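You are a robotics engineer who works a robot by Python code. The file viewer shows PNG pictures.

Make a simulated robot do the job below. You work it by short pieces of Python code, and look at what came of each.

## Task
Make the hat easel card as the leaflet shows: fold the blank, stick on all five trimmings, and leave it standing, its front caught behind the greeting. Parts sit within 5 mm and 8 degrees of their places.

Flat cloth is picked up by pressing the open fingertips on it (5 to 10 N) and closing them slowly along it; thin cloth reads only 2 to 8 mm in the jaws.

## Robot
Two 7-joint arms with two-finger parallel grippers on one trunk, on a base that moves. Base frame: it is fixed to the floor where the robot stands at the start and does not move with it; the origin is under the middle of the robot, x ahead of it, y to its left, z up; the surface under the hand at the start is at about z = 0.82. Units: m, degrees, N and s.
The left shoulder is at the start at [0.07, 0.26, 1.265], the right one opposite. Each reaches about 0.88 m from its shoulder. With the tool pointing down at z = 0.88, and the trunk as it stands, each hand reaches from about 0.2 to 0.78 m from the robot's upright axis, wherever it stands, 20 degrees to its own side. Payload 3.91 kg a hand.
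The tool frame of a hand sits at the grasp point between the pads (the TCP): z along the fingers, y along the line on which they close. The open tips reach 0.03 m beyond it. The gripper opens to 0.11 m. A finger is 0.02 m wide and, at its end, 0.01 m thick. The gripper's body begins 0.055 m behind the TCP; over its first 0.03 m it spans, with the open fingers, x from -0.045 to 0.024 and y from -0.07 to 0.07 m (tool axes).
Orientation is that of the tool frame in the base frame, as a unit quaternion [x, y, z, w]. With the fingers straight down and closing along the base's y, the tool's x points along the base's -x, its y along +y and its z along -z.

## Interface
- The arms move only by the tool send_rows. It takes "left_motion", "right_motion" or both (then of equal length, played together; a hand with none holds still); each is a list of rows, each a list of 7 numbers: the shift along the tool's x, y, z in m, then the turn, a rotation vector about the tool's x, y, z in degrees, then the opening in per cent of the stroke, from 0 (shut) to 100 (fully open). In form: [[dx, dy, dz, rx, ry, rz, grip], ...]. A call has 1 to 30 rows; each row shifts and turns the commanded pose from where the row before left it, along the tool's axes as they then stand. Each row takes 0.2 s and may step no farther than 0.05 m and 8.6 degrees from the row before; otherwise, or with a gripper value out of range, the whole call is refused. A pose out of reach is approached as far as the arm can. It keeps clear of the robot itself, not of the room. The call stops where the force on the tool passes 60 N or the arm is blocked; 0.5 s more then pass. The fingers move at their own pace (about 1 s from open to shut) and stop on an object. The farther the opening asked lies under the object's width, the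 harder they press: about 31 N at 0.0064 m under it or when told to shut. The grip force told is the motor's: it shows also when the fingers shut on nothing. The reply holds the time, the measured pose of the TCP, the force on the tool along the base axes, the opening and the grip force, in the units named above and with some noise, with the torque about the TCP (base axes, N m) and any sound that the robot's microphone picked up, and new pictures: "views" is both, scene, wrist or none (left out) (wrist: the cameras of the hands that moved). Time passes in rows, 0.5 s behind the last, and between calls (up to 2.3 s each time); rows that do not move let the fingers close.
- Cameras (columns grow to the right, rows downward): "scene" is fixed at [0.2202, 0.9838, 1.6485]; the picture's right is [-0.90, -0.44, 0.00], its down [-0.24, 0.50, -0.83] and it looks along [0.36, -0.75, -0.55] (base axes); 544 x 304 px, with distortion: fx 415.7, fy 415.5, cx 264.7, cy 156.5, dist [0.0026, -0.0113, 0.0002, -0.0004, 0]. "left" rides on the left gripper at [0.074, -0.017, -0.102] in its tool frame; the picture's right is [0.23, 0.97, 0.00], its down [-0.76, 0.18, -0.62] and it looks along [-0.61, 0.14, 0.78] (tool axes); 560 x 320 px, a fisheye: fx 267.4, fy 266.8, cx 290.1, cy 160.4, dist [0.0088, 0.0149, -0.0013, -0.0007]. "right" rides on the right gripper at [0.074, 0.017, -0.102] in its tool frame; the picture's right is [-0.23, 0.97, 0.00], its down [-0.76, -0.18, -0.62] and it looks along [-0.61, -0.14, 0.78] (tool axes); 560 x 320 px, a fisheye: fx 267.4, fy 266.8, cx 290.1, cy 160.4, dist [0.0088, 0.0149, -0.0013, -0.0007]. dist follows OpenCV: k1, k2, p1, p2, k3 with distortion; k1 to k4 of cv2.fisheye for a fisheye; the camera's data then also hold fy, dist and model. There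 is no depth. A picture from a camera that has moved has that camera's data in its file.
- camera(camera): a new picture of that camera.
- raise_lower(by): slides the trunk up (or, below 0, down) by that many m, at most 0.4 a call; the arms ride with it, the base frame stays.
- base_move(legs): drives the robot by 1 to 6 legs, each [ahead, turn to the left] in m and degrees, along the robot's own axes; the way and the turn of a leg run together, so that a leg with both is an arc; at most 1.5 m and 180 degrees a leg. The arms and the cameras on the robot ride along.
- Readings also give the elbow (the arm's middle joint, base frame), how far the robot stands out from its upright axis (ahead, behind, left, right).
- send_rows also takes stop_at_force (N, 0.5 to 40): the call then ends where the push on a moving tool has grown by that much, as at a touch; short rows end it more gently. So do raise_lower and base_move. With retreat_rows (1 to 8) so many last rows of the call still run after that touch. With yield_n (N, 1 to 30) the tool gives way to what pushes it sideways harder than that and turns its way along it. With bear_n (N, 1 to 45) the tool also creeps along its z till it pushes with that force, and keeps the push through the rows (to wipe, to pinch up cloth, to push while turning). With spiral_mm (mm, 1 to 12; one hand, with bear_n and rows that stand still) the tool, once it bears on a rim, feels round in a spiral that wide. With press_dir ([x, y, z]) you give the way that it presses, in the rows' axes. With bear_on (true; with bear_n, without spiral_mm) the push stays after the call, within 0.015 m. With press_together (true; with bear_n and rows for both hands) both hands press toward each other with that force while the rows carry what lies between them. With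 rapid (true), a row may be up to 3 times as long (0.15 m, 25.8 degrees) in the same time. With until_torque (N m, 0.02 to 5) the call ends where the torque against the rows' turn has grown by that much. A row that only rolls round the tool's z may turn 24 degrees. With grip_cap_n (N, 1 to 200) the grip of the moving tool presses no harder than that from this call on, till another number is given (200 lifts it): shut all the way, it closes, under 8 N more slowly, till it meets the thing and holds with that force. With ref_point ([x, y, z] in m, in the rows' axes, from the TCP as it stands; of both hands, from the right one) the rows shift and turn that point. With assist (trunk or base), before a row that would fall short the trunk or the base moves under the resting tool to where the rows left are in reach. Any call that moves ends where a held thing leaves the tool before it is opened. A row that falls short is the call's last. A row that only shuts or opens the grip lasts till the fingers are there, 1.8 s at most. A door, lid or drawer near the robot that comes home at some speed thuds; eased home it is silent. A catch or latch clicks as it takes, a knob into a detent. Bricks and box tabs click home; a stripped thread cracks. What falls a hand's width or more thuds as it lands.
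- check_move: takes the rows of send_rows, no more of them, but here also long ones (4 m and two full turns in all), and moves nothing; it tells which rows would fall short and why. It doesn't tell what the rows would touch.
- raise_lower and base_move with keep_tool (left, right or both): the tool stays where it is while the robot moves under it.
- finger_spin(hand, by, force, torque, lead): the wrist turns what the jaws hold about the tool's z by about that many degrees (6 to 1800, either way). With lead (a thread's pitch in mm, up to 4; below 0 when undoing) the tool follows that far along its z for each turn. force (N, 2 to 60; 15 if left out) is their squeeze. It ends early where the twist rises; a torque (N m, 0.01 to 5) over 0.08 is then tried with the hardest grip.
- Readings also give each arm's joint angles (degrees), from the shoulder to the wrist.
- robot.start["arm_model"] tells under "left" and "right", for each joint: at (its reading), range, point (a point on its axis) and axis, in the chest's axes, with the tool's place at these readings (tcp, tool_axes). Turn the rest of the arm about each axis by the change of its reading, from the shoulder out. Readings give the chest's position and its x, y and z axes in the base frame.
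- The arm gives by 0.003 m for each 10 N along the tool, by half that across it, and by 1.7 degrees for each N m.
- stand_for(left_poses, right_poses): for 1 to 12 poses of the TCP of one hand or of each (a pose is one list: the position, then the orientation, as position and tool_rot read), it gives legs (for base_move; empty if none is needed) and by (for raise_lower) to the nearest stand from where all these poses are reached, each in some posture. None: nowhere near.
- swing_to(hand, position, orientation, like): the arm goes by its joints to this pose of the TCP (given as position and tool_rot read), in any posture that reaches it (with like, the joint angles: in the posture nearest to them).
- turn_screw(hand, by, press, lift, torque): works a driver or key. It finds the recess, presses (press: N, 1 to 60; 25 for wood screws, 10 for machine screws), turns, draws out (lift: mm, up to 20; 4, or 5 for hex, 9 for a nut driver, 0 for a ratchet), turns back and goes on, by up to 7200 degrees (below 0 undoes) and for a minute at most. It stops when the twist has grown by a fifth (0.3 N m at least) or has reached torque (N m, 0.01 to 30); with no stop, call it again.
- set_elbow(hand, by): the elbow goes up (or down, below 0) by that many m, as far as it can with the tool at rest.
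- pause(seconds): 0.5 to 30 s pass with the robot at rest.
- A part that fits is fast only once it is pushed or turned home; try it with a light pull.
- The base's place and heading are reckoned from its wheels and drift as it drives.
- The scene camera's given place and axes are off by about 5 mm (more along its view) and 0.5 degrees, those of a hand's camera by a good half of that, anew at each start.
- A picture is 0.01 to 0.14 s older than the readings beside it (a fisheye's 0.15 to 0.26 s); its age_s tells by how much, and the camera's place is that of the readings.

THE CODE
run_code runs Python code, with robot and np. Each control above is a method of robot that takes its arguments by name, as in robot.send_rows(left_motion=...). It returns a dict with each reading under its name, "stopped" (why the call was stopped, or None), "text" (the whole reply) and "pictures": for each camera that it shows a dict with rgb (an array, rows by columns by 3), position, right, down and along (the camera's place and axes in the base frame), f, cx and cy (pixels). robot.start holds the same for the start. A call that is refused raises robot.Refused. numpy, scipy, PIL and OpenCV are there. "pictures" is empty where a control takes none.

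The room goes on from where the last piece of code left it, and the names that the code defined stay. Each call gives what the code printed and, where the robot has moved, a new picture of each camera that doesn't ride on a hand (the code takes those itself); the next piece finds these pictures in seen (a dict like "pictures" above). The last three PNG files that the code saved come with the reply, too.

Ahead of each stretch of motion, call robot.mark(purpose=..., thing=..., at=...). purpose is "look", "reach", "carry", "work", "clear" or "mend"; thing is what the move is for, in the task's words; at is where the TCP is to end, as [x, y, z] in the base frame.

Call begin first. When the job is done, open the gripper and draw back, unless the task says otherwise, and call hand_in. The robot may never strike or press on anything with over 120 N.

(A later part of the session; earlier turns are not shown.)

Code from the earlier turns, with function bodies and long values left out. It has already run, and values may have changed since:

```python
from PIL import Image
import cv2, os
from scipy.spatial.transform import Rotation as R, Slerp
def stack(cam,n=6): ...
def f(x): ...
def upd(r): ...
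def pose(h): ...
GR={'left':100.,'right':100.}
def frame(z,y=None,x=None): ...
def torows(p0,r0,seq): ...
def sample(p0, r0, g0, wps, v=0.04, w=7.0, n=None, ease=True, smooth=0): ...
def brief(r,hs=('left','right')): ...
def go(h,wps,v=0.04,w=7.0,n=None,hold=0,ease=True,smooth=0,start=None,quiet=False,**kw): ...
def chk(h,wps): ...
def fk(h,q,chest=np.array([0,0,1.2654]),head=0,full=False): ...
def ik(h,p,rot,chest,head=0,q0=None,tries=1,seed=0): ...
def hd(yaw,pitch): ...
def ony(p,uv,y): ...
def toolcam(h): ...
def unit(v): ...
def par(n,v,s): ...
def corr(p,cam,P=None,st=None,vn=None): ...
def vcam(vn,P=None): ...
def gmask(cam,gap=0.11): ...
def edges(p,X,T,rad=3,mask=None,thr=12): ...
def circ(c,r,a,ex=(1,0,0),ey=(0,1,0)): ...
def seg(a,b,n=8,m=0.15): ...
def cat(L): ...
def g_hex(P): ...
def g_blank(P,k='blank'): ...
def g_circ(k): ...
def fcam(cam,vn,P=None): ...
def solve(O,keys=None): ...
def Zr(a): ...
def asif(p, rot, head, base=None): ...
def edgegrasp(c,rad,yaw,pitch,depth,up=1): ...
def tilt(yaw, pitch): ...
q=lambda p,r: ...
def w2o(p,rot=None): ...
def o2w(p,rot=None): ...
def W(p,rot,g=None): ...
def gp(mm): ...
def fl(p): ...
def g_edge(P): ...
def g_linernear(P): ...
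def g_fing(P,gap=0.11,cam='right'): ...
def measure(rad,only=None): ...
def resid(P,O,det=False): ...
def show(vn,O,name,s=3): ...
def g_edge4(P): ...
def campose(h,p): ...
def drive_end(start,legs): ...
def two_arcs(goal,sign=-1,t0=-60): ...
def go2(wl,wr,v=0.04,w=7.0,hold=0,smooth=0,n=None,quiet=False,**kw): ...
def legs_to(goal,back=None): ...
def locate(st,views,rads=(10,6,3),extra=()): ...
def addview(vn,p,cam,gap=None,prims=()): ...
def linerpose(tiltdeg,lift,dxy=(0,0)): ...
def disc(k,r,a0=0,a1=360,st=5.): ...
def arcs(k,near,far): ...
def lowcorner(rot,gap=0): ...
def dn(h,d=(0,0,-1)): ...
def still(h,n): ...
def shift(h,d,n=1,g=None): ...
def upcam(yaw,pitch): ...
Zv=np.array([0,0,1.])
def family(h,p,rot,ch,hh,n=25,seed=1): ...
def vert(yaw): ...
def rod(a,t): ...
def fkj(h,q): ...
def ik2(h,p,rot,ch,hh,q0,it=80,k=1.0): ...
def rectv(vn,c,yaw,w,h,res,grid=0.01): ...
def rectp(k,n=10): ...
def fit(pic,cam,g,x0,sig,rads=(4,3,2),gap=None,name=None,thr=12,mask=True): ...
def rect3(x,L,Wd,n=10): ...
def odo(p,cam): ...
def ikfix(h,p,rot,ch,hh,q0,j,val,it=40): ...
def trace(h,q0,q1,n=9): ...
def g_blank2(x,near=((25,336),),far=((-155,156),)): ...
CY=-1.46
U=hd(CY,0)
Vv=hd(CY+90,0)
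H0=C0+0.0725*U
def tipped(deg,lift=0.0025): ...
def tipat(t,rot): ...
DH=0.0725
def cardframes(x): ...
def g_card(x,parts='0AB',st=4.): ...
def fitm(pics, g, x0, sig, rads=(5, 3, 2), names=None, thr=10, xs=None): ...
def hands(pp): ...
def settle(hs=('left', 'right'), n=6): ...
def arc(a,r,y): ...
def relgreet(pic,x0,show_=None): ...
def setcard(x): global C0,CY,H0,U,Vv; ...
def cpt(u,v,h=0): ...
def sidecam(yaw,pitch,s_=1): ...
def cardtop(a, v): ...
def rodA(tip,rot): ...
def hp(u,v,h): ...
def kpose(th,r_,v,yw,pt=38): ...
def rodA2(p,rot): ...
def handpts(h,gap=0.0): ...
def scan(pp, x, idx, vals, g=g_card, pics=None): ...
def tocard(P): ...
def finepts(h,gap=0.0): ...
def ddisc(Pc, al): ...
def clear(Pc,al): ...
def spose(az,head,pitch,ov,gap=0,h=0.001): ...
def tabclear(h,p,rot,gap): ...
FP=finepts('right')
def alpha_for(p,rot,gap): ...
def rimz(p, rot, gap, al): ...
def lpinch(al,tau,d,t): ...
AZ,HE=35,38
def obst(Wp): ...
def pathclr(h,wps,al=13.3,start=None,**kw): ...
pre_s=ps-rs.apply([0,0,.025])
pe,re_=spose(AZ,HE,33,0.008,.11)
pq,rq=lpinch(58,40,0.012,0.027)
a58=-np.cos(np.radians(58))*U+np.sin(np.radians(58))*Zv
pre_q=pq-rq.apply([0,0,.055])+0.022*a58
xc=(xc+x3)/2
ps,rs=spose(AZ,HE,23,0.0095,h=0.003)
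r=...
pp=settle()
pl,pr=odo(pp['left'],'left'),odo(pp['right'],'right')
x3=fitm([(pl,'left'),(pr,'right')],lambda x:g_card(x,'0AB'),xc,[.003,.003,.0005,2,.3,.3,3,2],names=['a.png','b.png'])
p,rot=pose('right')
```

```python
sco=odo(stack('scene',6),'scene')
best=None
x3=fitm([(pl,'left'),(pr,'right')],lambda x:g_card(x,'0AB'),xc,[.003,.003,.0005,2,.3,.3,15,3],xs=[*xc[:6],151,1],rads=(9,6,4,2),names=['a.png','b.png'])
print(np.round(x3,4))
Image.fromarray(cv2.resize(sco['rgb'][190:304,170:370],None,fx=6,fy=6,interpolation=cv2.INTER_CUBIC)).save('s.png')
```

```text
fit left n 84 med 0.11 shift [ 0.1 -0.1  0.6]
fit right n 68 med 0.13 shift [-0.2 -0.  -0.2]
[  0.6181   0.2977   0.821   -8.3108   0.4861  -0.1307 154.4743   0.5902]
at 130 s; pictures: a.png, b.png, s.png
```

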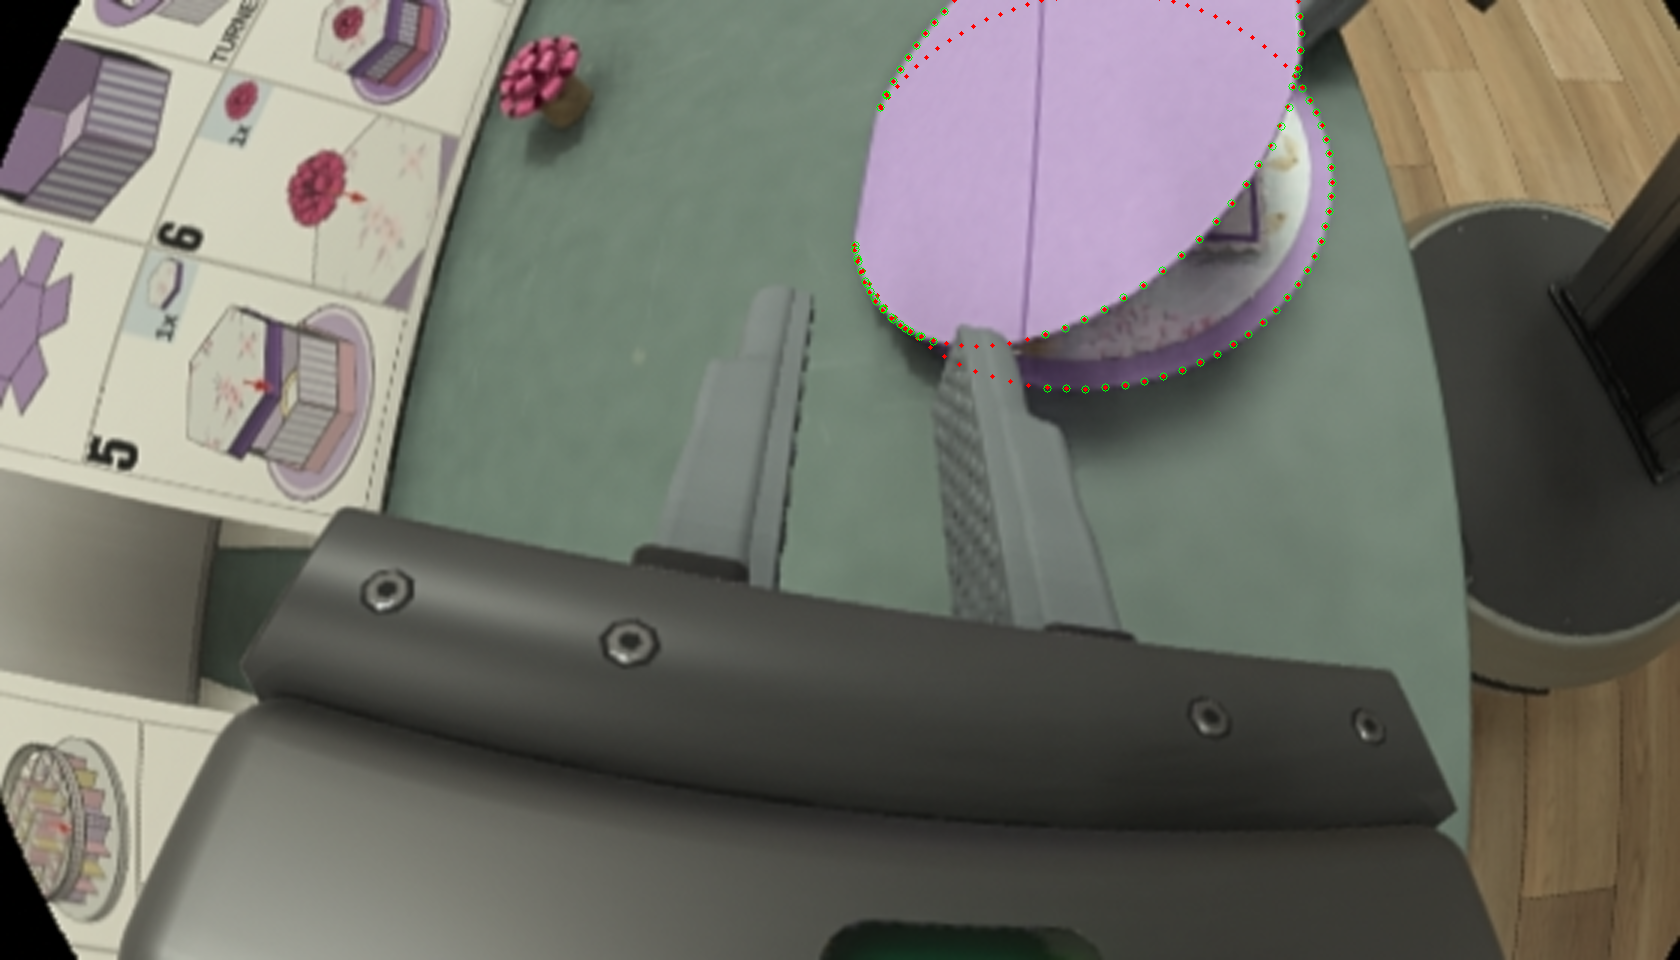

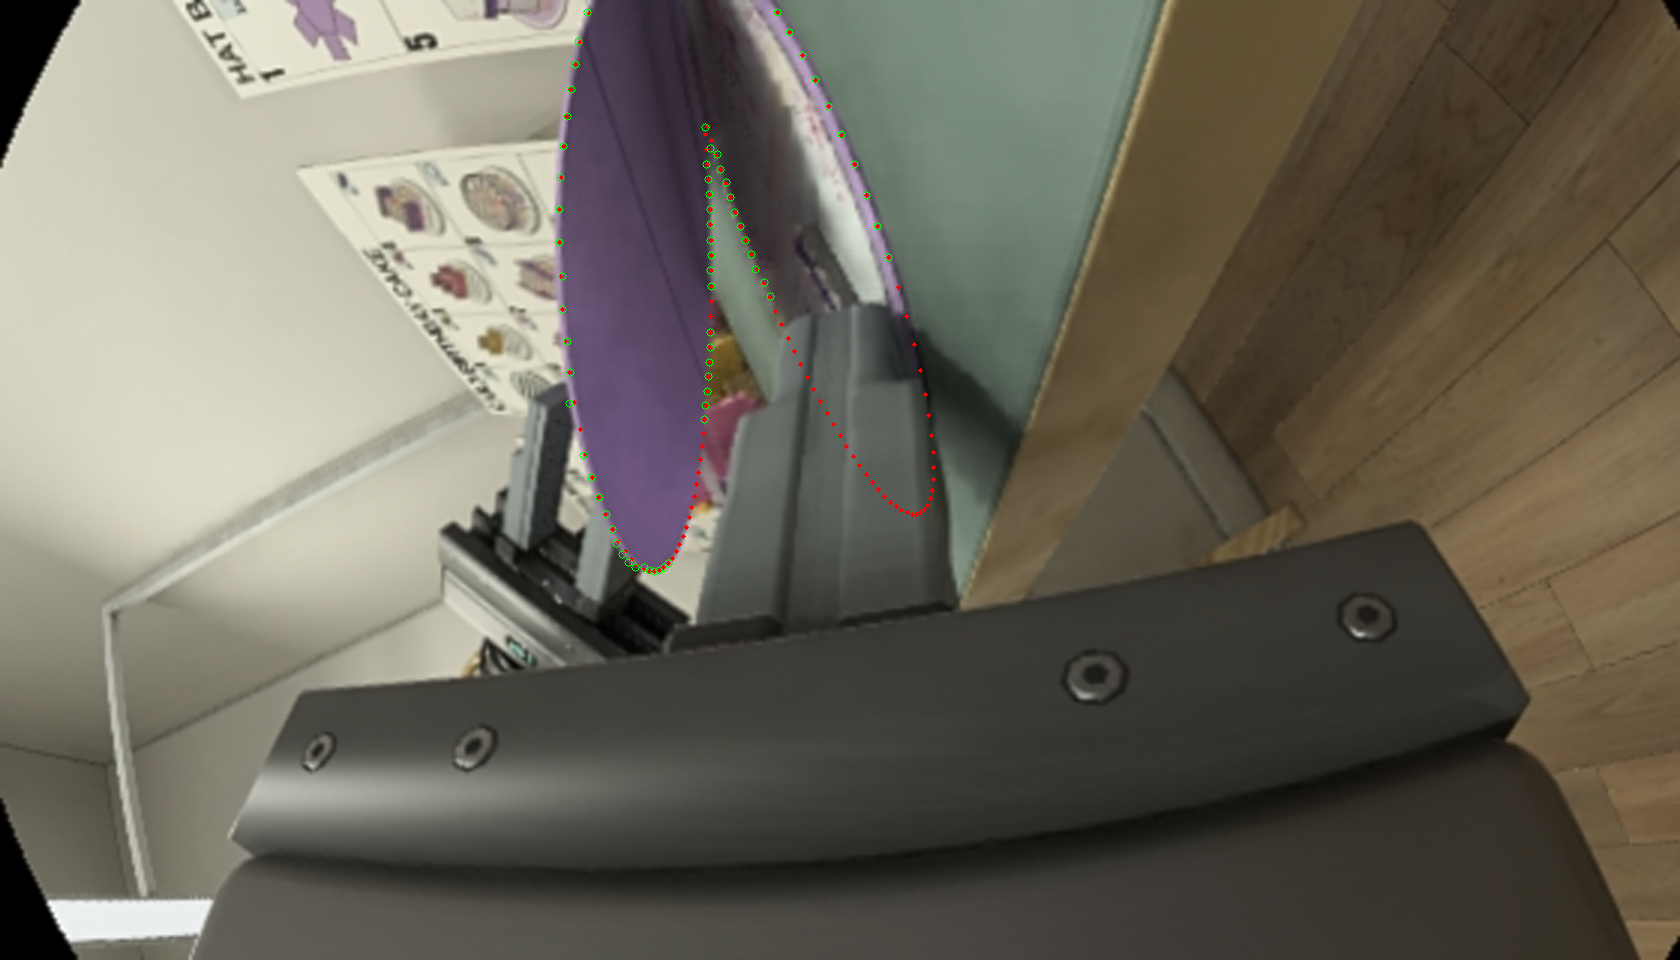

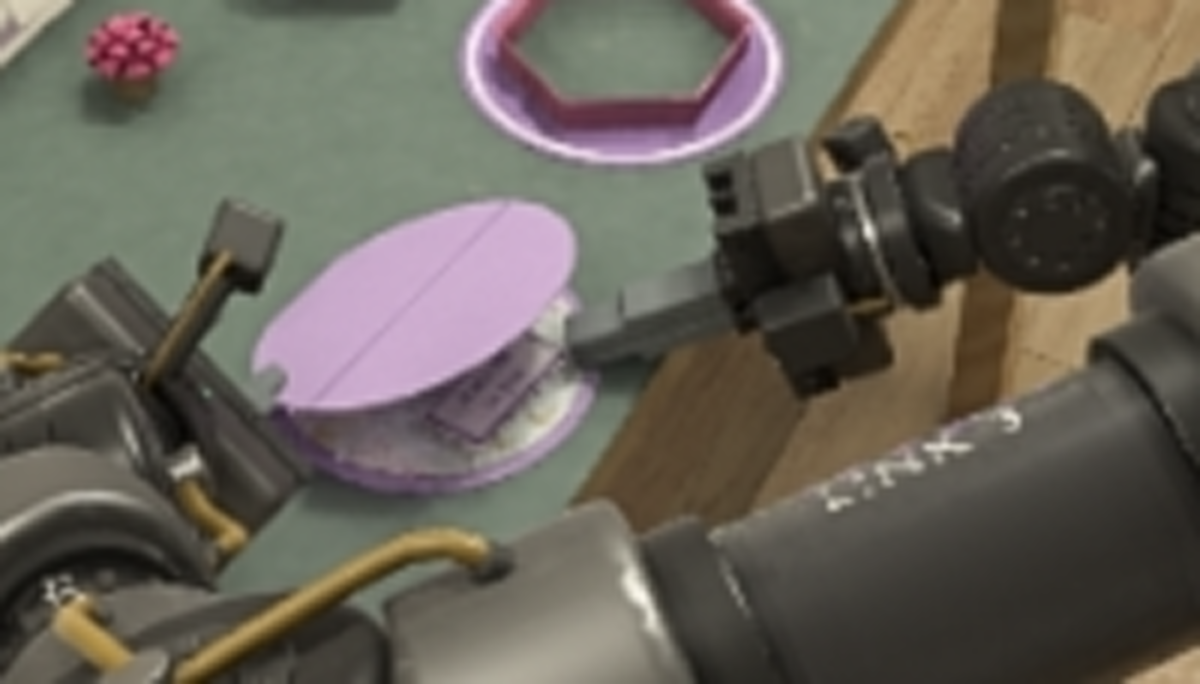

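```python
xc=x3.copy(); setcard(xc)
e0=ps+rs.apply([0,.0102,.03])
def sp2(g,pitch):
    rot=Zr(0)*R.from_rotvec(rs.apply([1,0,0])*np.radians(-(pitch-23)))*rs
    return e0-rot.apply([0,g/2000+.0102,.03]),rot
print(sp2(110,33)[1].apply([0,0,1]),hd(CY+HE,33))
seq=[]
for g in np.linspace(0,109,28)[1:]:
    pt=23+10*np.clip((g-58)/51,0,1); seq.append((*sp2(g,pt),gp(g)))
seq+=[seq[-1]]*2
robot.mark(purpose='work',thing='blank: raise the far circle',at=fl(seq[-1][0]))
assert np.linalg.norm(sp2(110,33)[1].apply([0,0,1])-hd(CY+HE,33))<.03
r=upd(robot.send_rows(right_motion=torows(ps,rs,seq))); GR['right']=seq[-1][2]; brief(r,('right',))
pp=settle()
pl,pr=odo(pp['left'],'left'),odo(pp['right'],'right')
x3=fitm([(pl,'left'),(pr,'right')],lambda x:g_card(x,'0AB'),xc,[.003,.003,.0005,2,.3,.3,45,3],xs=[*xc[:6],122,1],rads=(9,6,4,2),names=['a.png','b.png'])
print(np.round(x3,4))
```

```text
[ 0.72585535  0.42012181 -0.54463904] [ 0.72857371  0.41538977 -0.54463904]
t 136.3 stopped: None
  right p [0.5643, 0.2719, 0.89] z [ 0.73   0.427 -0.533] F [-1.3, -1.5, 17.4] T [-0.16, 0.19, 0.06] gap 0.1064 gf 0.1 q [-7.9, 2.2, -56.2, 129.1, 69.5, -46.5, -129.4]
  > right joints allow a turn about the tool's z of: [300.0, -40.0]
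fit left n 85 med 0.16 shift [-0.1  0.9 -0.1]
fit right n 82 med 0.11 shift [ 0.2 -1.   0. ]
[  0.6172   0.2984   0.8211  -7.2158   0.3618   0.2286 122.6557   0.3126]
at 136 s; pictures: scene, a.png, b.png
```

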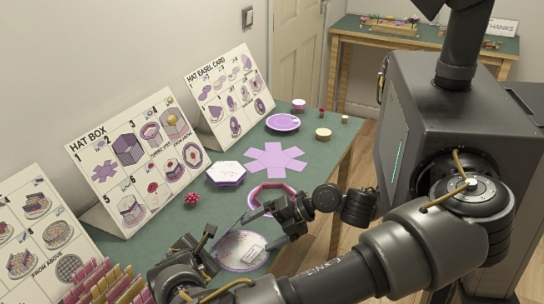

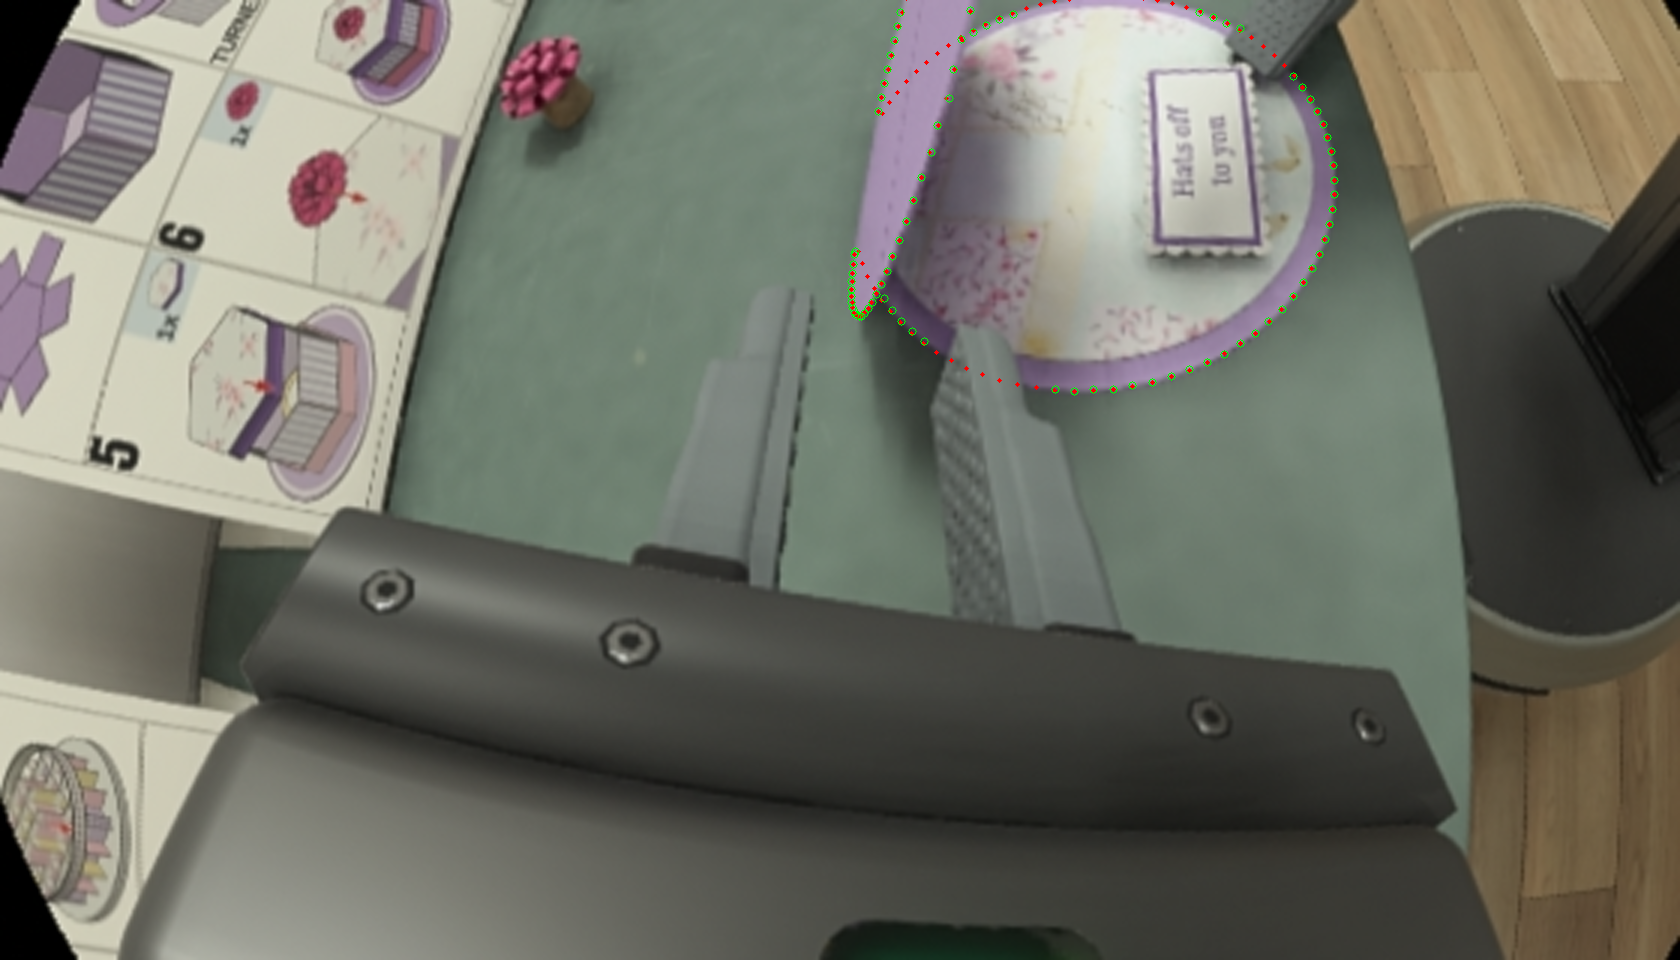

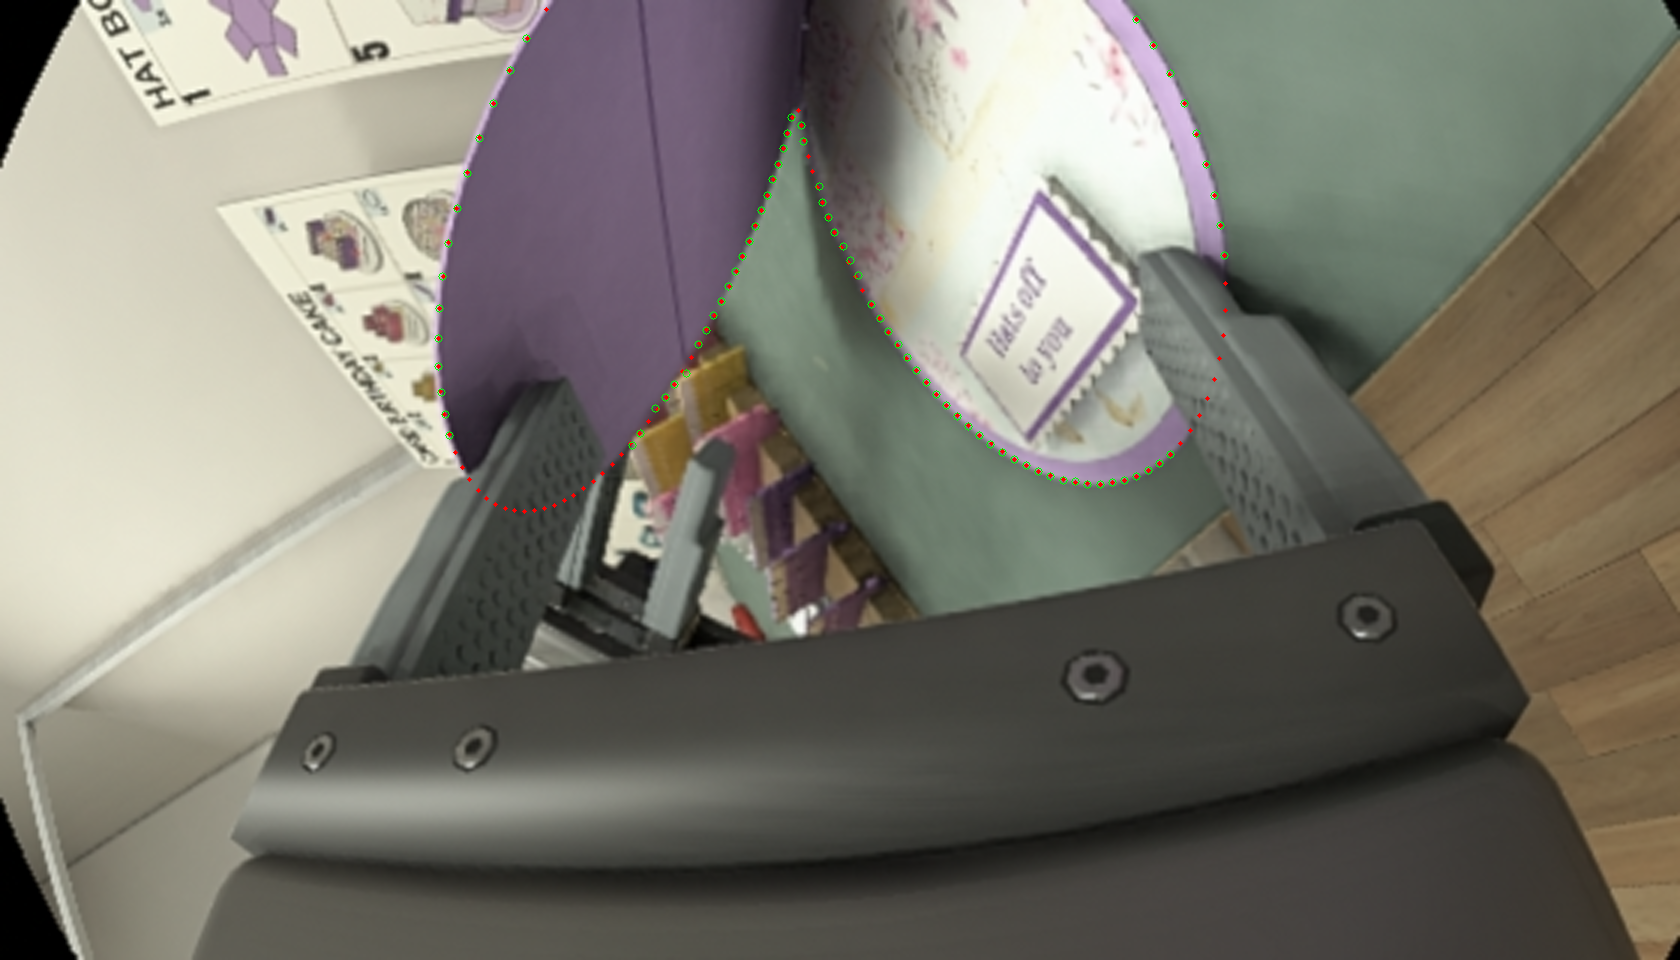

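```python
xl=fitm([(pl,'left')],lambda x:g_card(x,'0AB'),x3,[.002,.002,.0005,1,.3,.3,2,1],rads=(3,2)); print(xl.round(4))
xc=(x3+xl)/2; setcard(xc); H0[2]=cardframes(xc)[0][2]+DH*np.sin(np.radians(xc[4]))-0.0008; print(H0)
AL=180-xc[6]-xc[4]
pq,rq=lpinch(AL+0.7,40,0.012,0.027)
mid=pq-rq.apply([0,0,.028])+0.003*a58
for p,rot,g in sample(*pose('left'),GR['left'],[(mid,rq,gp(18)),(pq,rq,gp(18))],v=.014):
    HP=handpts('left',g*.0011); Wp=rot.apply(HP)+p; hgt,rr=ddisc(tocard(Wp),AL); print(p.round(3),obst(Wp),'panel',round(np.where(rr<0,np.abs(hgt),np.hypot(hgt,rr)).min()*1000,1))
robot.mark(purpose='reach',thing='blank: inner half of the far circle',at=fl(pq))
r=go('left',[(mid,rq,gp(18)),(pq,rq,gp(18))],v=.014,hold=2,smooth=1)
pp=settle()
pl,pr=odo(pp['left'],'left'),odo(pp['right'],'right')
x3=fitm([(pl,'left'),(pr,'right')],lambda x:g_card(x,'0AB'),xc,[.003,.003,.0005,2,.3,.3,3,3],rads=(4,3,2),names=['a.png','b.png'])
print(np.round(x3,4)); c,T,ridge,TA,TB=cardframes(x3); p,rot=pose('left'); print('tcp in A',TA.inv().apply(p+rot.apply([0,0,.02])-ridge)*1000,'y in A',TA.inv().apply(rot.apply([0,1,0])))
```

```text
fit left n 84 med 0.12 shift [-0.   0.2 -0.1]
[  0.6172   0.2977   0.8211  -6.8607   0.4523   0.4125 122.4099   0.2923]
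[0.68914848 0.28914062 0.82079563]
[0.65  0.411 0.907] [ 53. 235.  21.] panel 16.1
[0.655 0.405 0.898] [ 45. 228.  17.] panel 10.7
[0.66  0.399 0.889] [ 36. 221.  14.] panel 8.2
[0.664 0.393 0.88 ] [ 28. 214.  10.] panel 7.3
[0.668 0.384 0.873] [ 21. 205.  10.] panel 7.3
[0.671 0.375 0.866] [ 14. 196.   9.] panel 7.4
[0.673 0.371 0.863] [ 11. 192.   8.] panel 7.4
t 138.9 stopped: None
  left p [0.6757, 0.3703, 0.8622] z [ 0.247 -0.802 -0.544] F [0.4, -0.3, 0.1] T [0.01, 0.0, -0.01] gap 0.018 gf 0.1 q [71.5, 21.7, -111.2, 81.4, -11.5, 18.6, -159.2]
  > left joints allow a turn about the tool's z of: [30.0, -360.0]
fit left n 59 med 0.17 shift [-0.7  0.7  0.4]
fit right n 85 med 0.14 shift [ 0.6 -0.8 -0.2]
[  0.6183   0.2988   0.821   -7.1841   0.2655   0.1884 122.583    0.153 ]
tcp in A [-37.73361995  63.41711112  -0.69940857] y in A [ 0.01150766 -0.00747578  0.99990584]
at 139 s; pictures: scene, a.png, b.png
```

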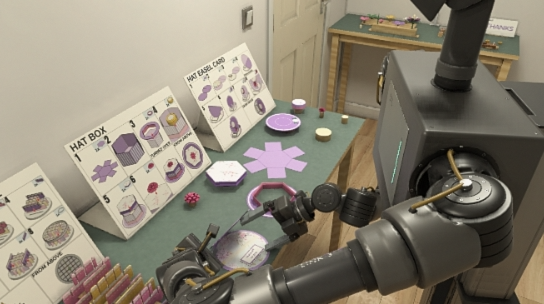

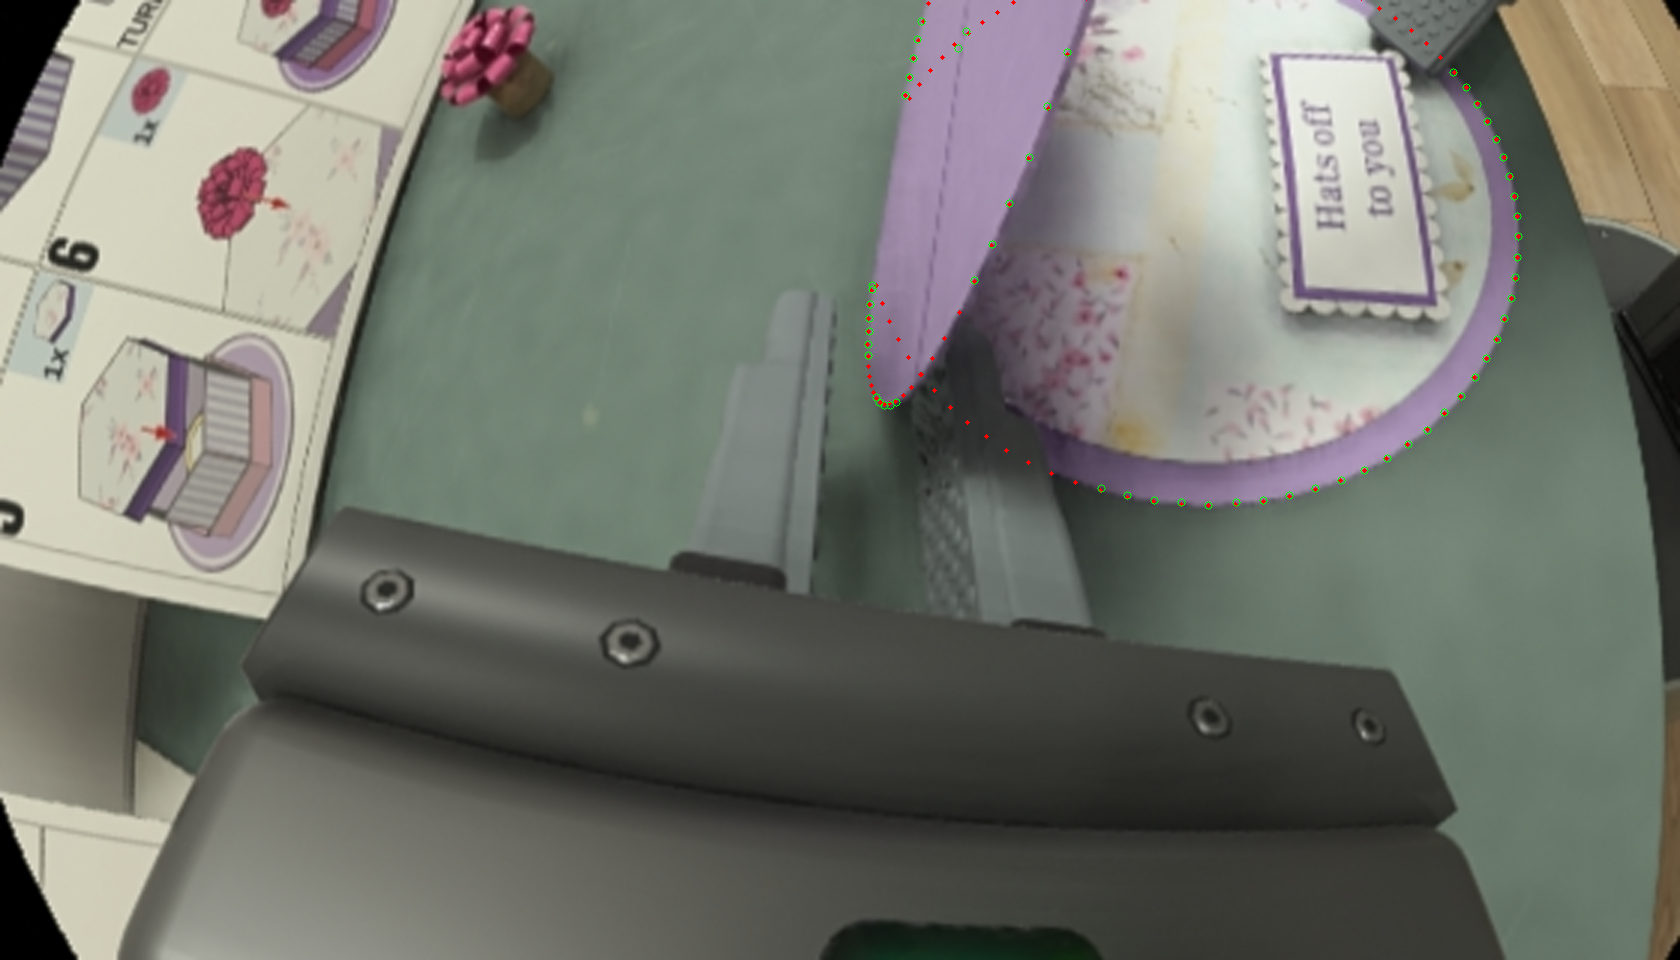

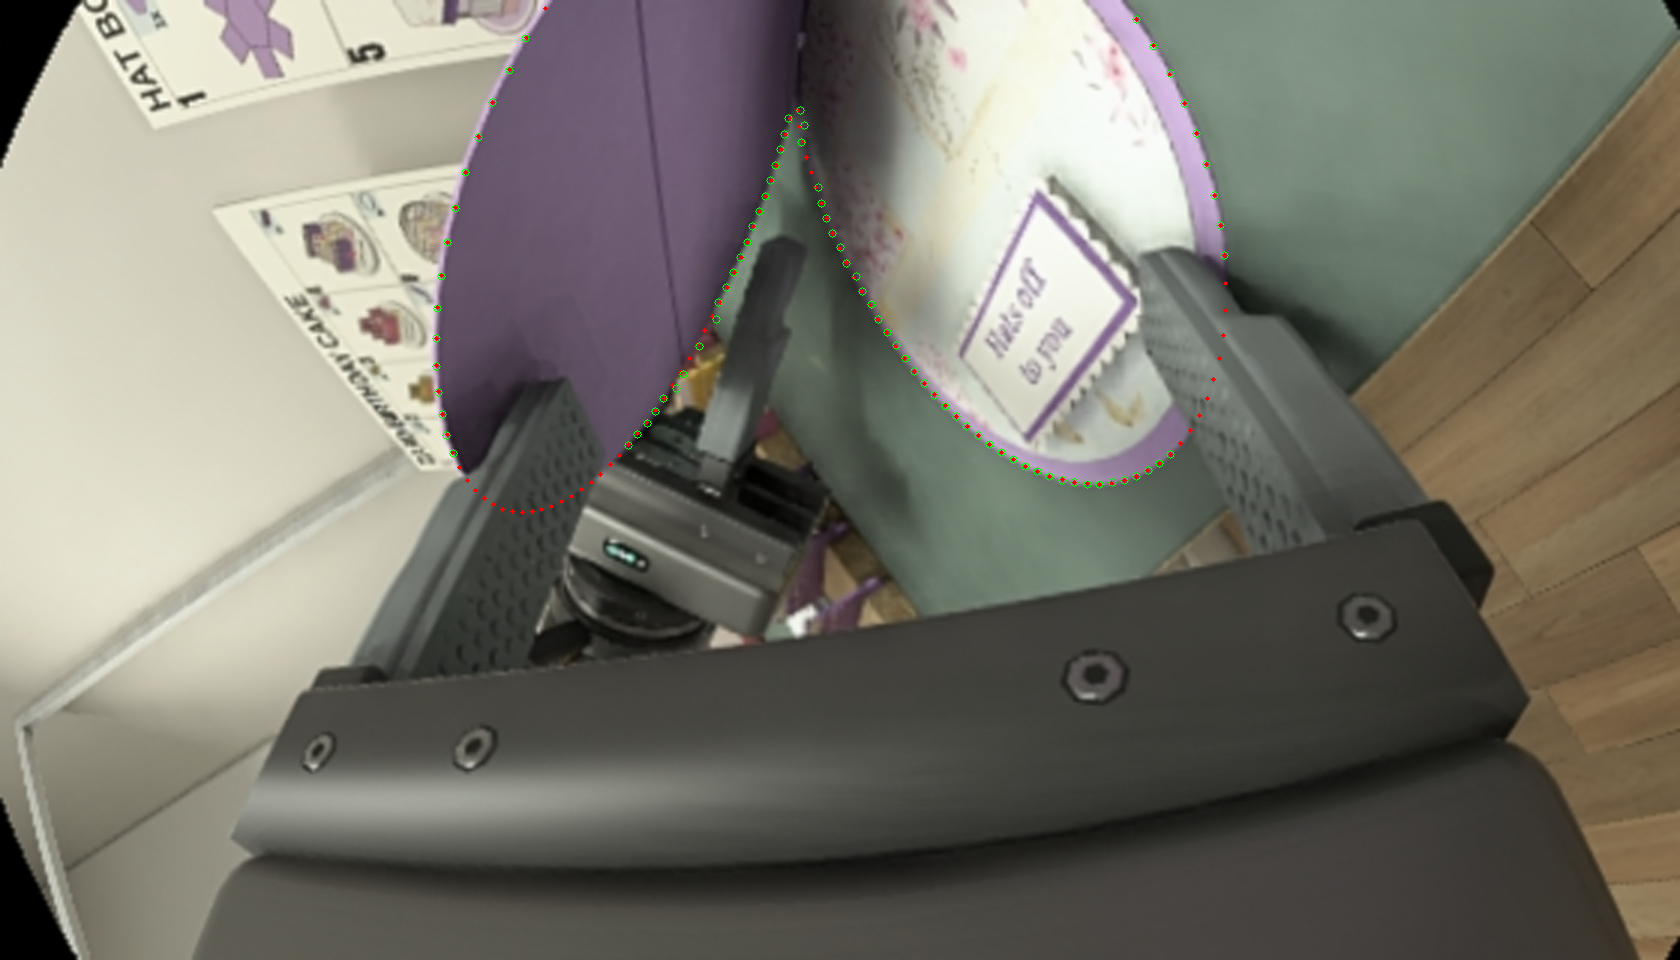

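```python
xc=(xc+x3)/2; setcard(xc); H0[2]=0.8205
robot.mark(purpose='work',thing='blank: pinch the inner half and raise it',at=fl(pq-0.004*Vv))
r=upd(robot.send_rows(left_motion=shift('left',-0.004*Vv+0.0008*Zv,1,gp(12))+[[0,0,0,0,0,0,gp(6)],[0,0,0,0,0,0,0],[0,0,0,0,0,0,0]])); GR['left']=0; brief(r)
def abouthinge(p,rot,da):
    Q=R.from_rotvec(Vv*np.radians(da)); return H0+Q.apply(p-H0),Q*rot
if not r['stopped'] and np.linalg.norm(r['left_force'])<8:
    p,rot=pose('left'); r=go('left',[(*abouthinge(p,rot,a),0) for a in (3,6,9)],w=3,hold=2,ease=False)
brief(r,('right',))
pp=settle()
pl,pr=odo(pp['left'],'left'),odo(pp['right'],'right')
x3=fitm([(pl,'left'),(pr,'right')],lambda x:g_card(x,'0AB'),xc,[.003,.003,.0005,2,.3,.3,15,3],xs=[*xc[:6],113,0],rads=(5,3,2),names=['a.png','b.png'])
print(np.round(x3,4)); c,T,ridge,TA,TB=cardframes(x3); p,rot=pose('left'); print('tcp in A',TA.inv().apply(p+rot.apply([0,0,.02])-ridge)*1000,'y in A',TA.inv().apply(rot.apply([0,1,0])))
```

```text
t 140.0 stopped: None
  left p [0.6727, 0.3649, 0.8629] z [ 0.245 -0.8   -0.548] F [-1.6, -1.2, -0.3] T [-0.01, 0.09, -0.12] gap 0.0 gf 30.6 q [71.7, 21.3, -111.2, 82.0, -11.8, 17.7, -159.0]
  right p [0.5647, 0.2722, 0.89] z [ 0.727  0.425 -0.539] F [0.2, -0.3, 17.3] T [-0.07, 0.09, 0.02] gap 0.1062 gf 0.0 q [-7.8, 2.0, -56.0, 129.1, 69.7, -46.8, -129.8]
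  > left joints allow a turn about the tool's z of: [30.0, -360.0]
t 141.3 stopped: None
  left p [0.6789, 0.3644, 0.8681] z [ 0.153 -0.787 -0.597] F [-2.8, -1.8, -1.6] T [0.0, 0.13, -0.07] gap 0.0 gf 31.1 q [74.1, 18.2, -111.1, 77.4, -18.3, 23.4, -151.7]
  > left joints allow a turn about the tool's z of: [40.0, -360.0]
t 141.3 stopped: None
  right p [0.5648, 0.2723, 0.8901] z [ 0.729  0.423 -0.538] F [1.0, -0.4, 17.0] T [-0.13, 0.1, 0.01] gap 0.1062 gf 0.0 q [-7.8, 2.0, -56.1, 129.1, 69.7, -46.7, -129.7]
  > left joints allow a turn about the tool's z of: [40.0, -360.0]
fit left n 56 med 0.12 shift [ 0.7  1.  -0.1]
fit right n 82 med 0.11 shift [-0.6 -1.  -0.3]
[  0.6172   0.2982   0.8212  -7.355    0.3539   0.3074 112.6344   0.2755]
tcp in A [-35.5306663   58.82517487   0.02866019] y in A [ 0.00223486 -0.00182984  0.99999583]
at 141 s; pictures: scene, a.png, b.png
```

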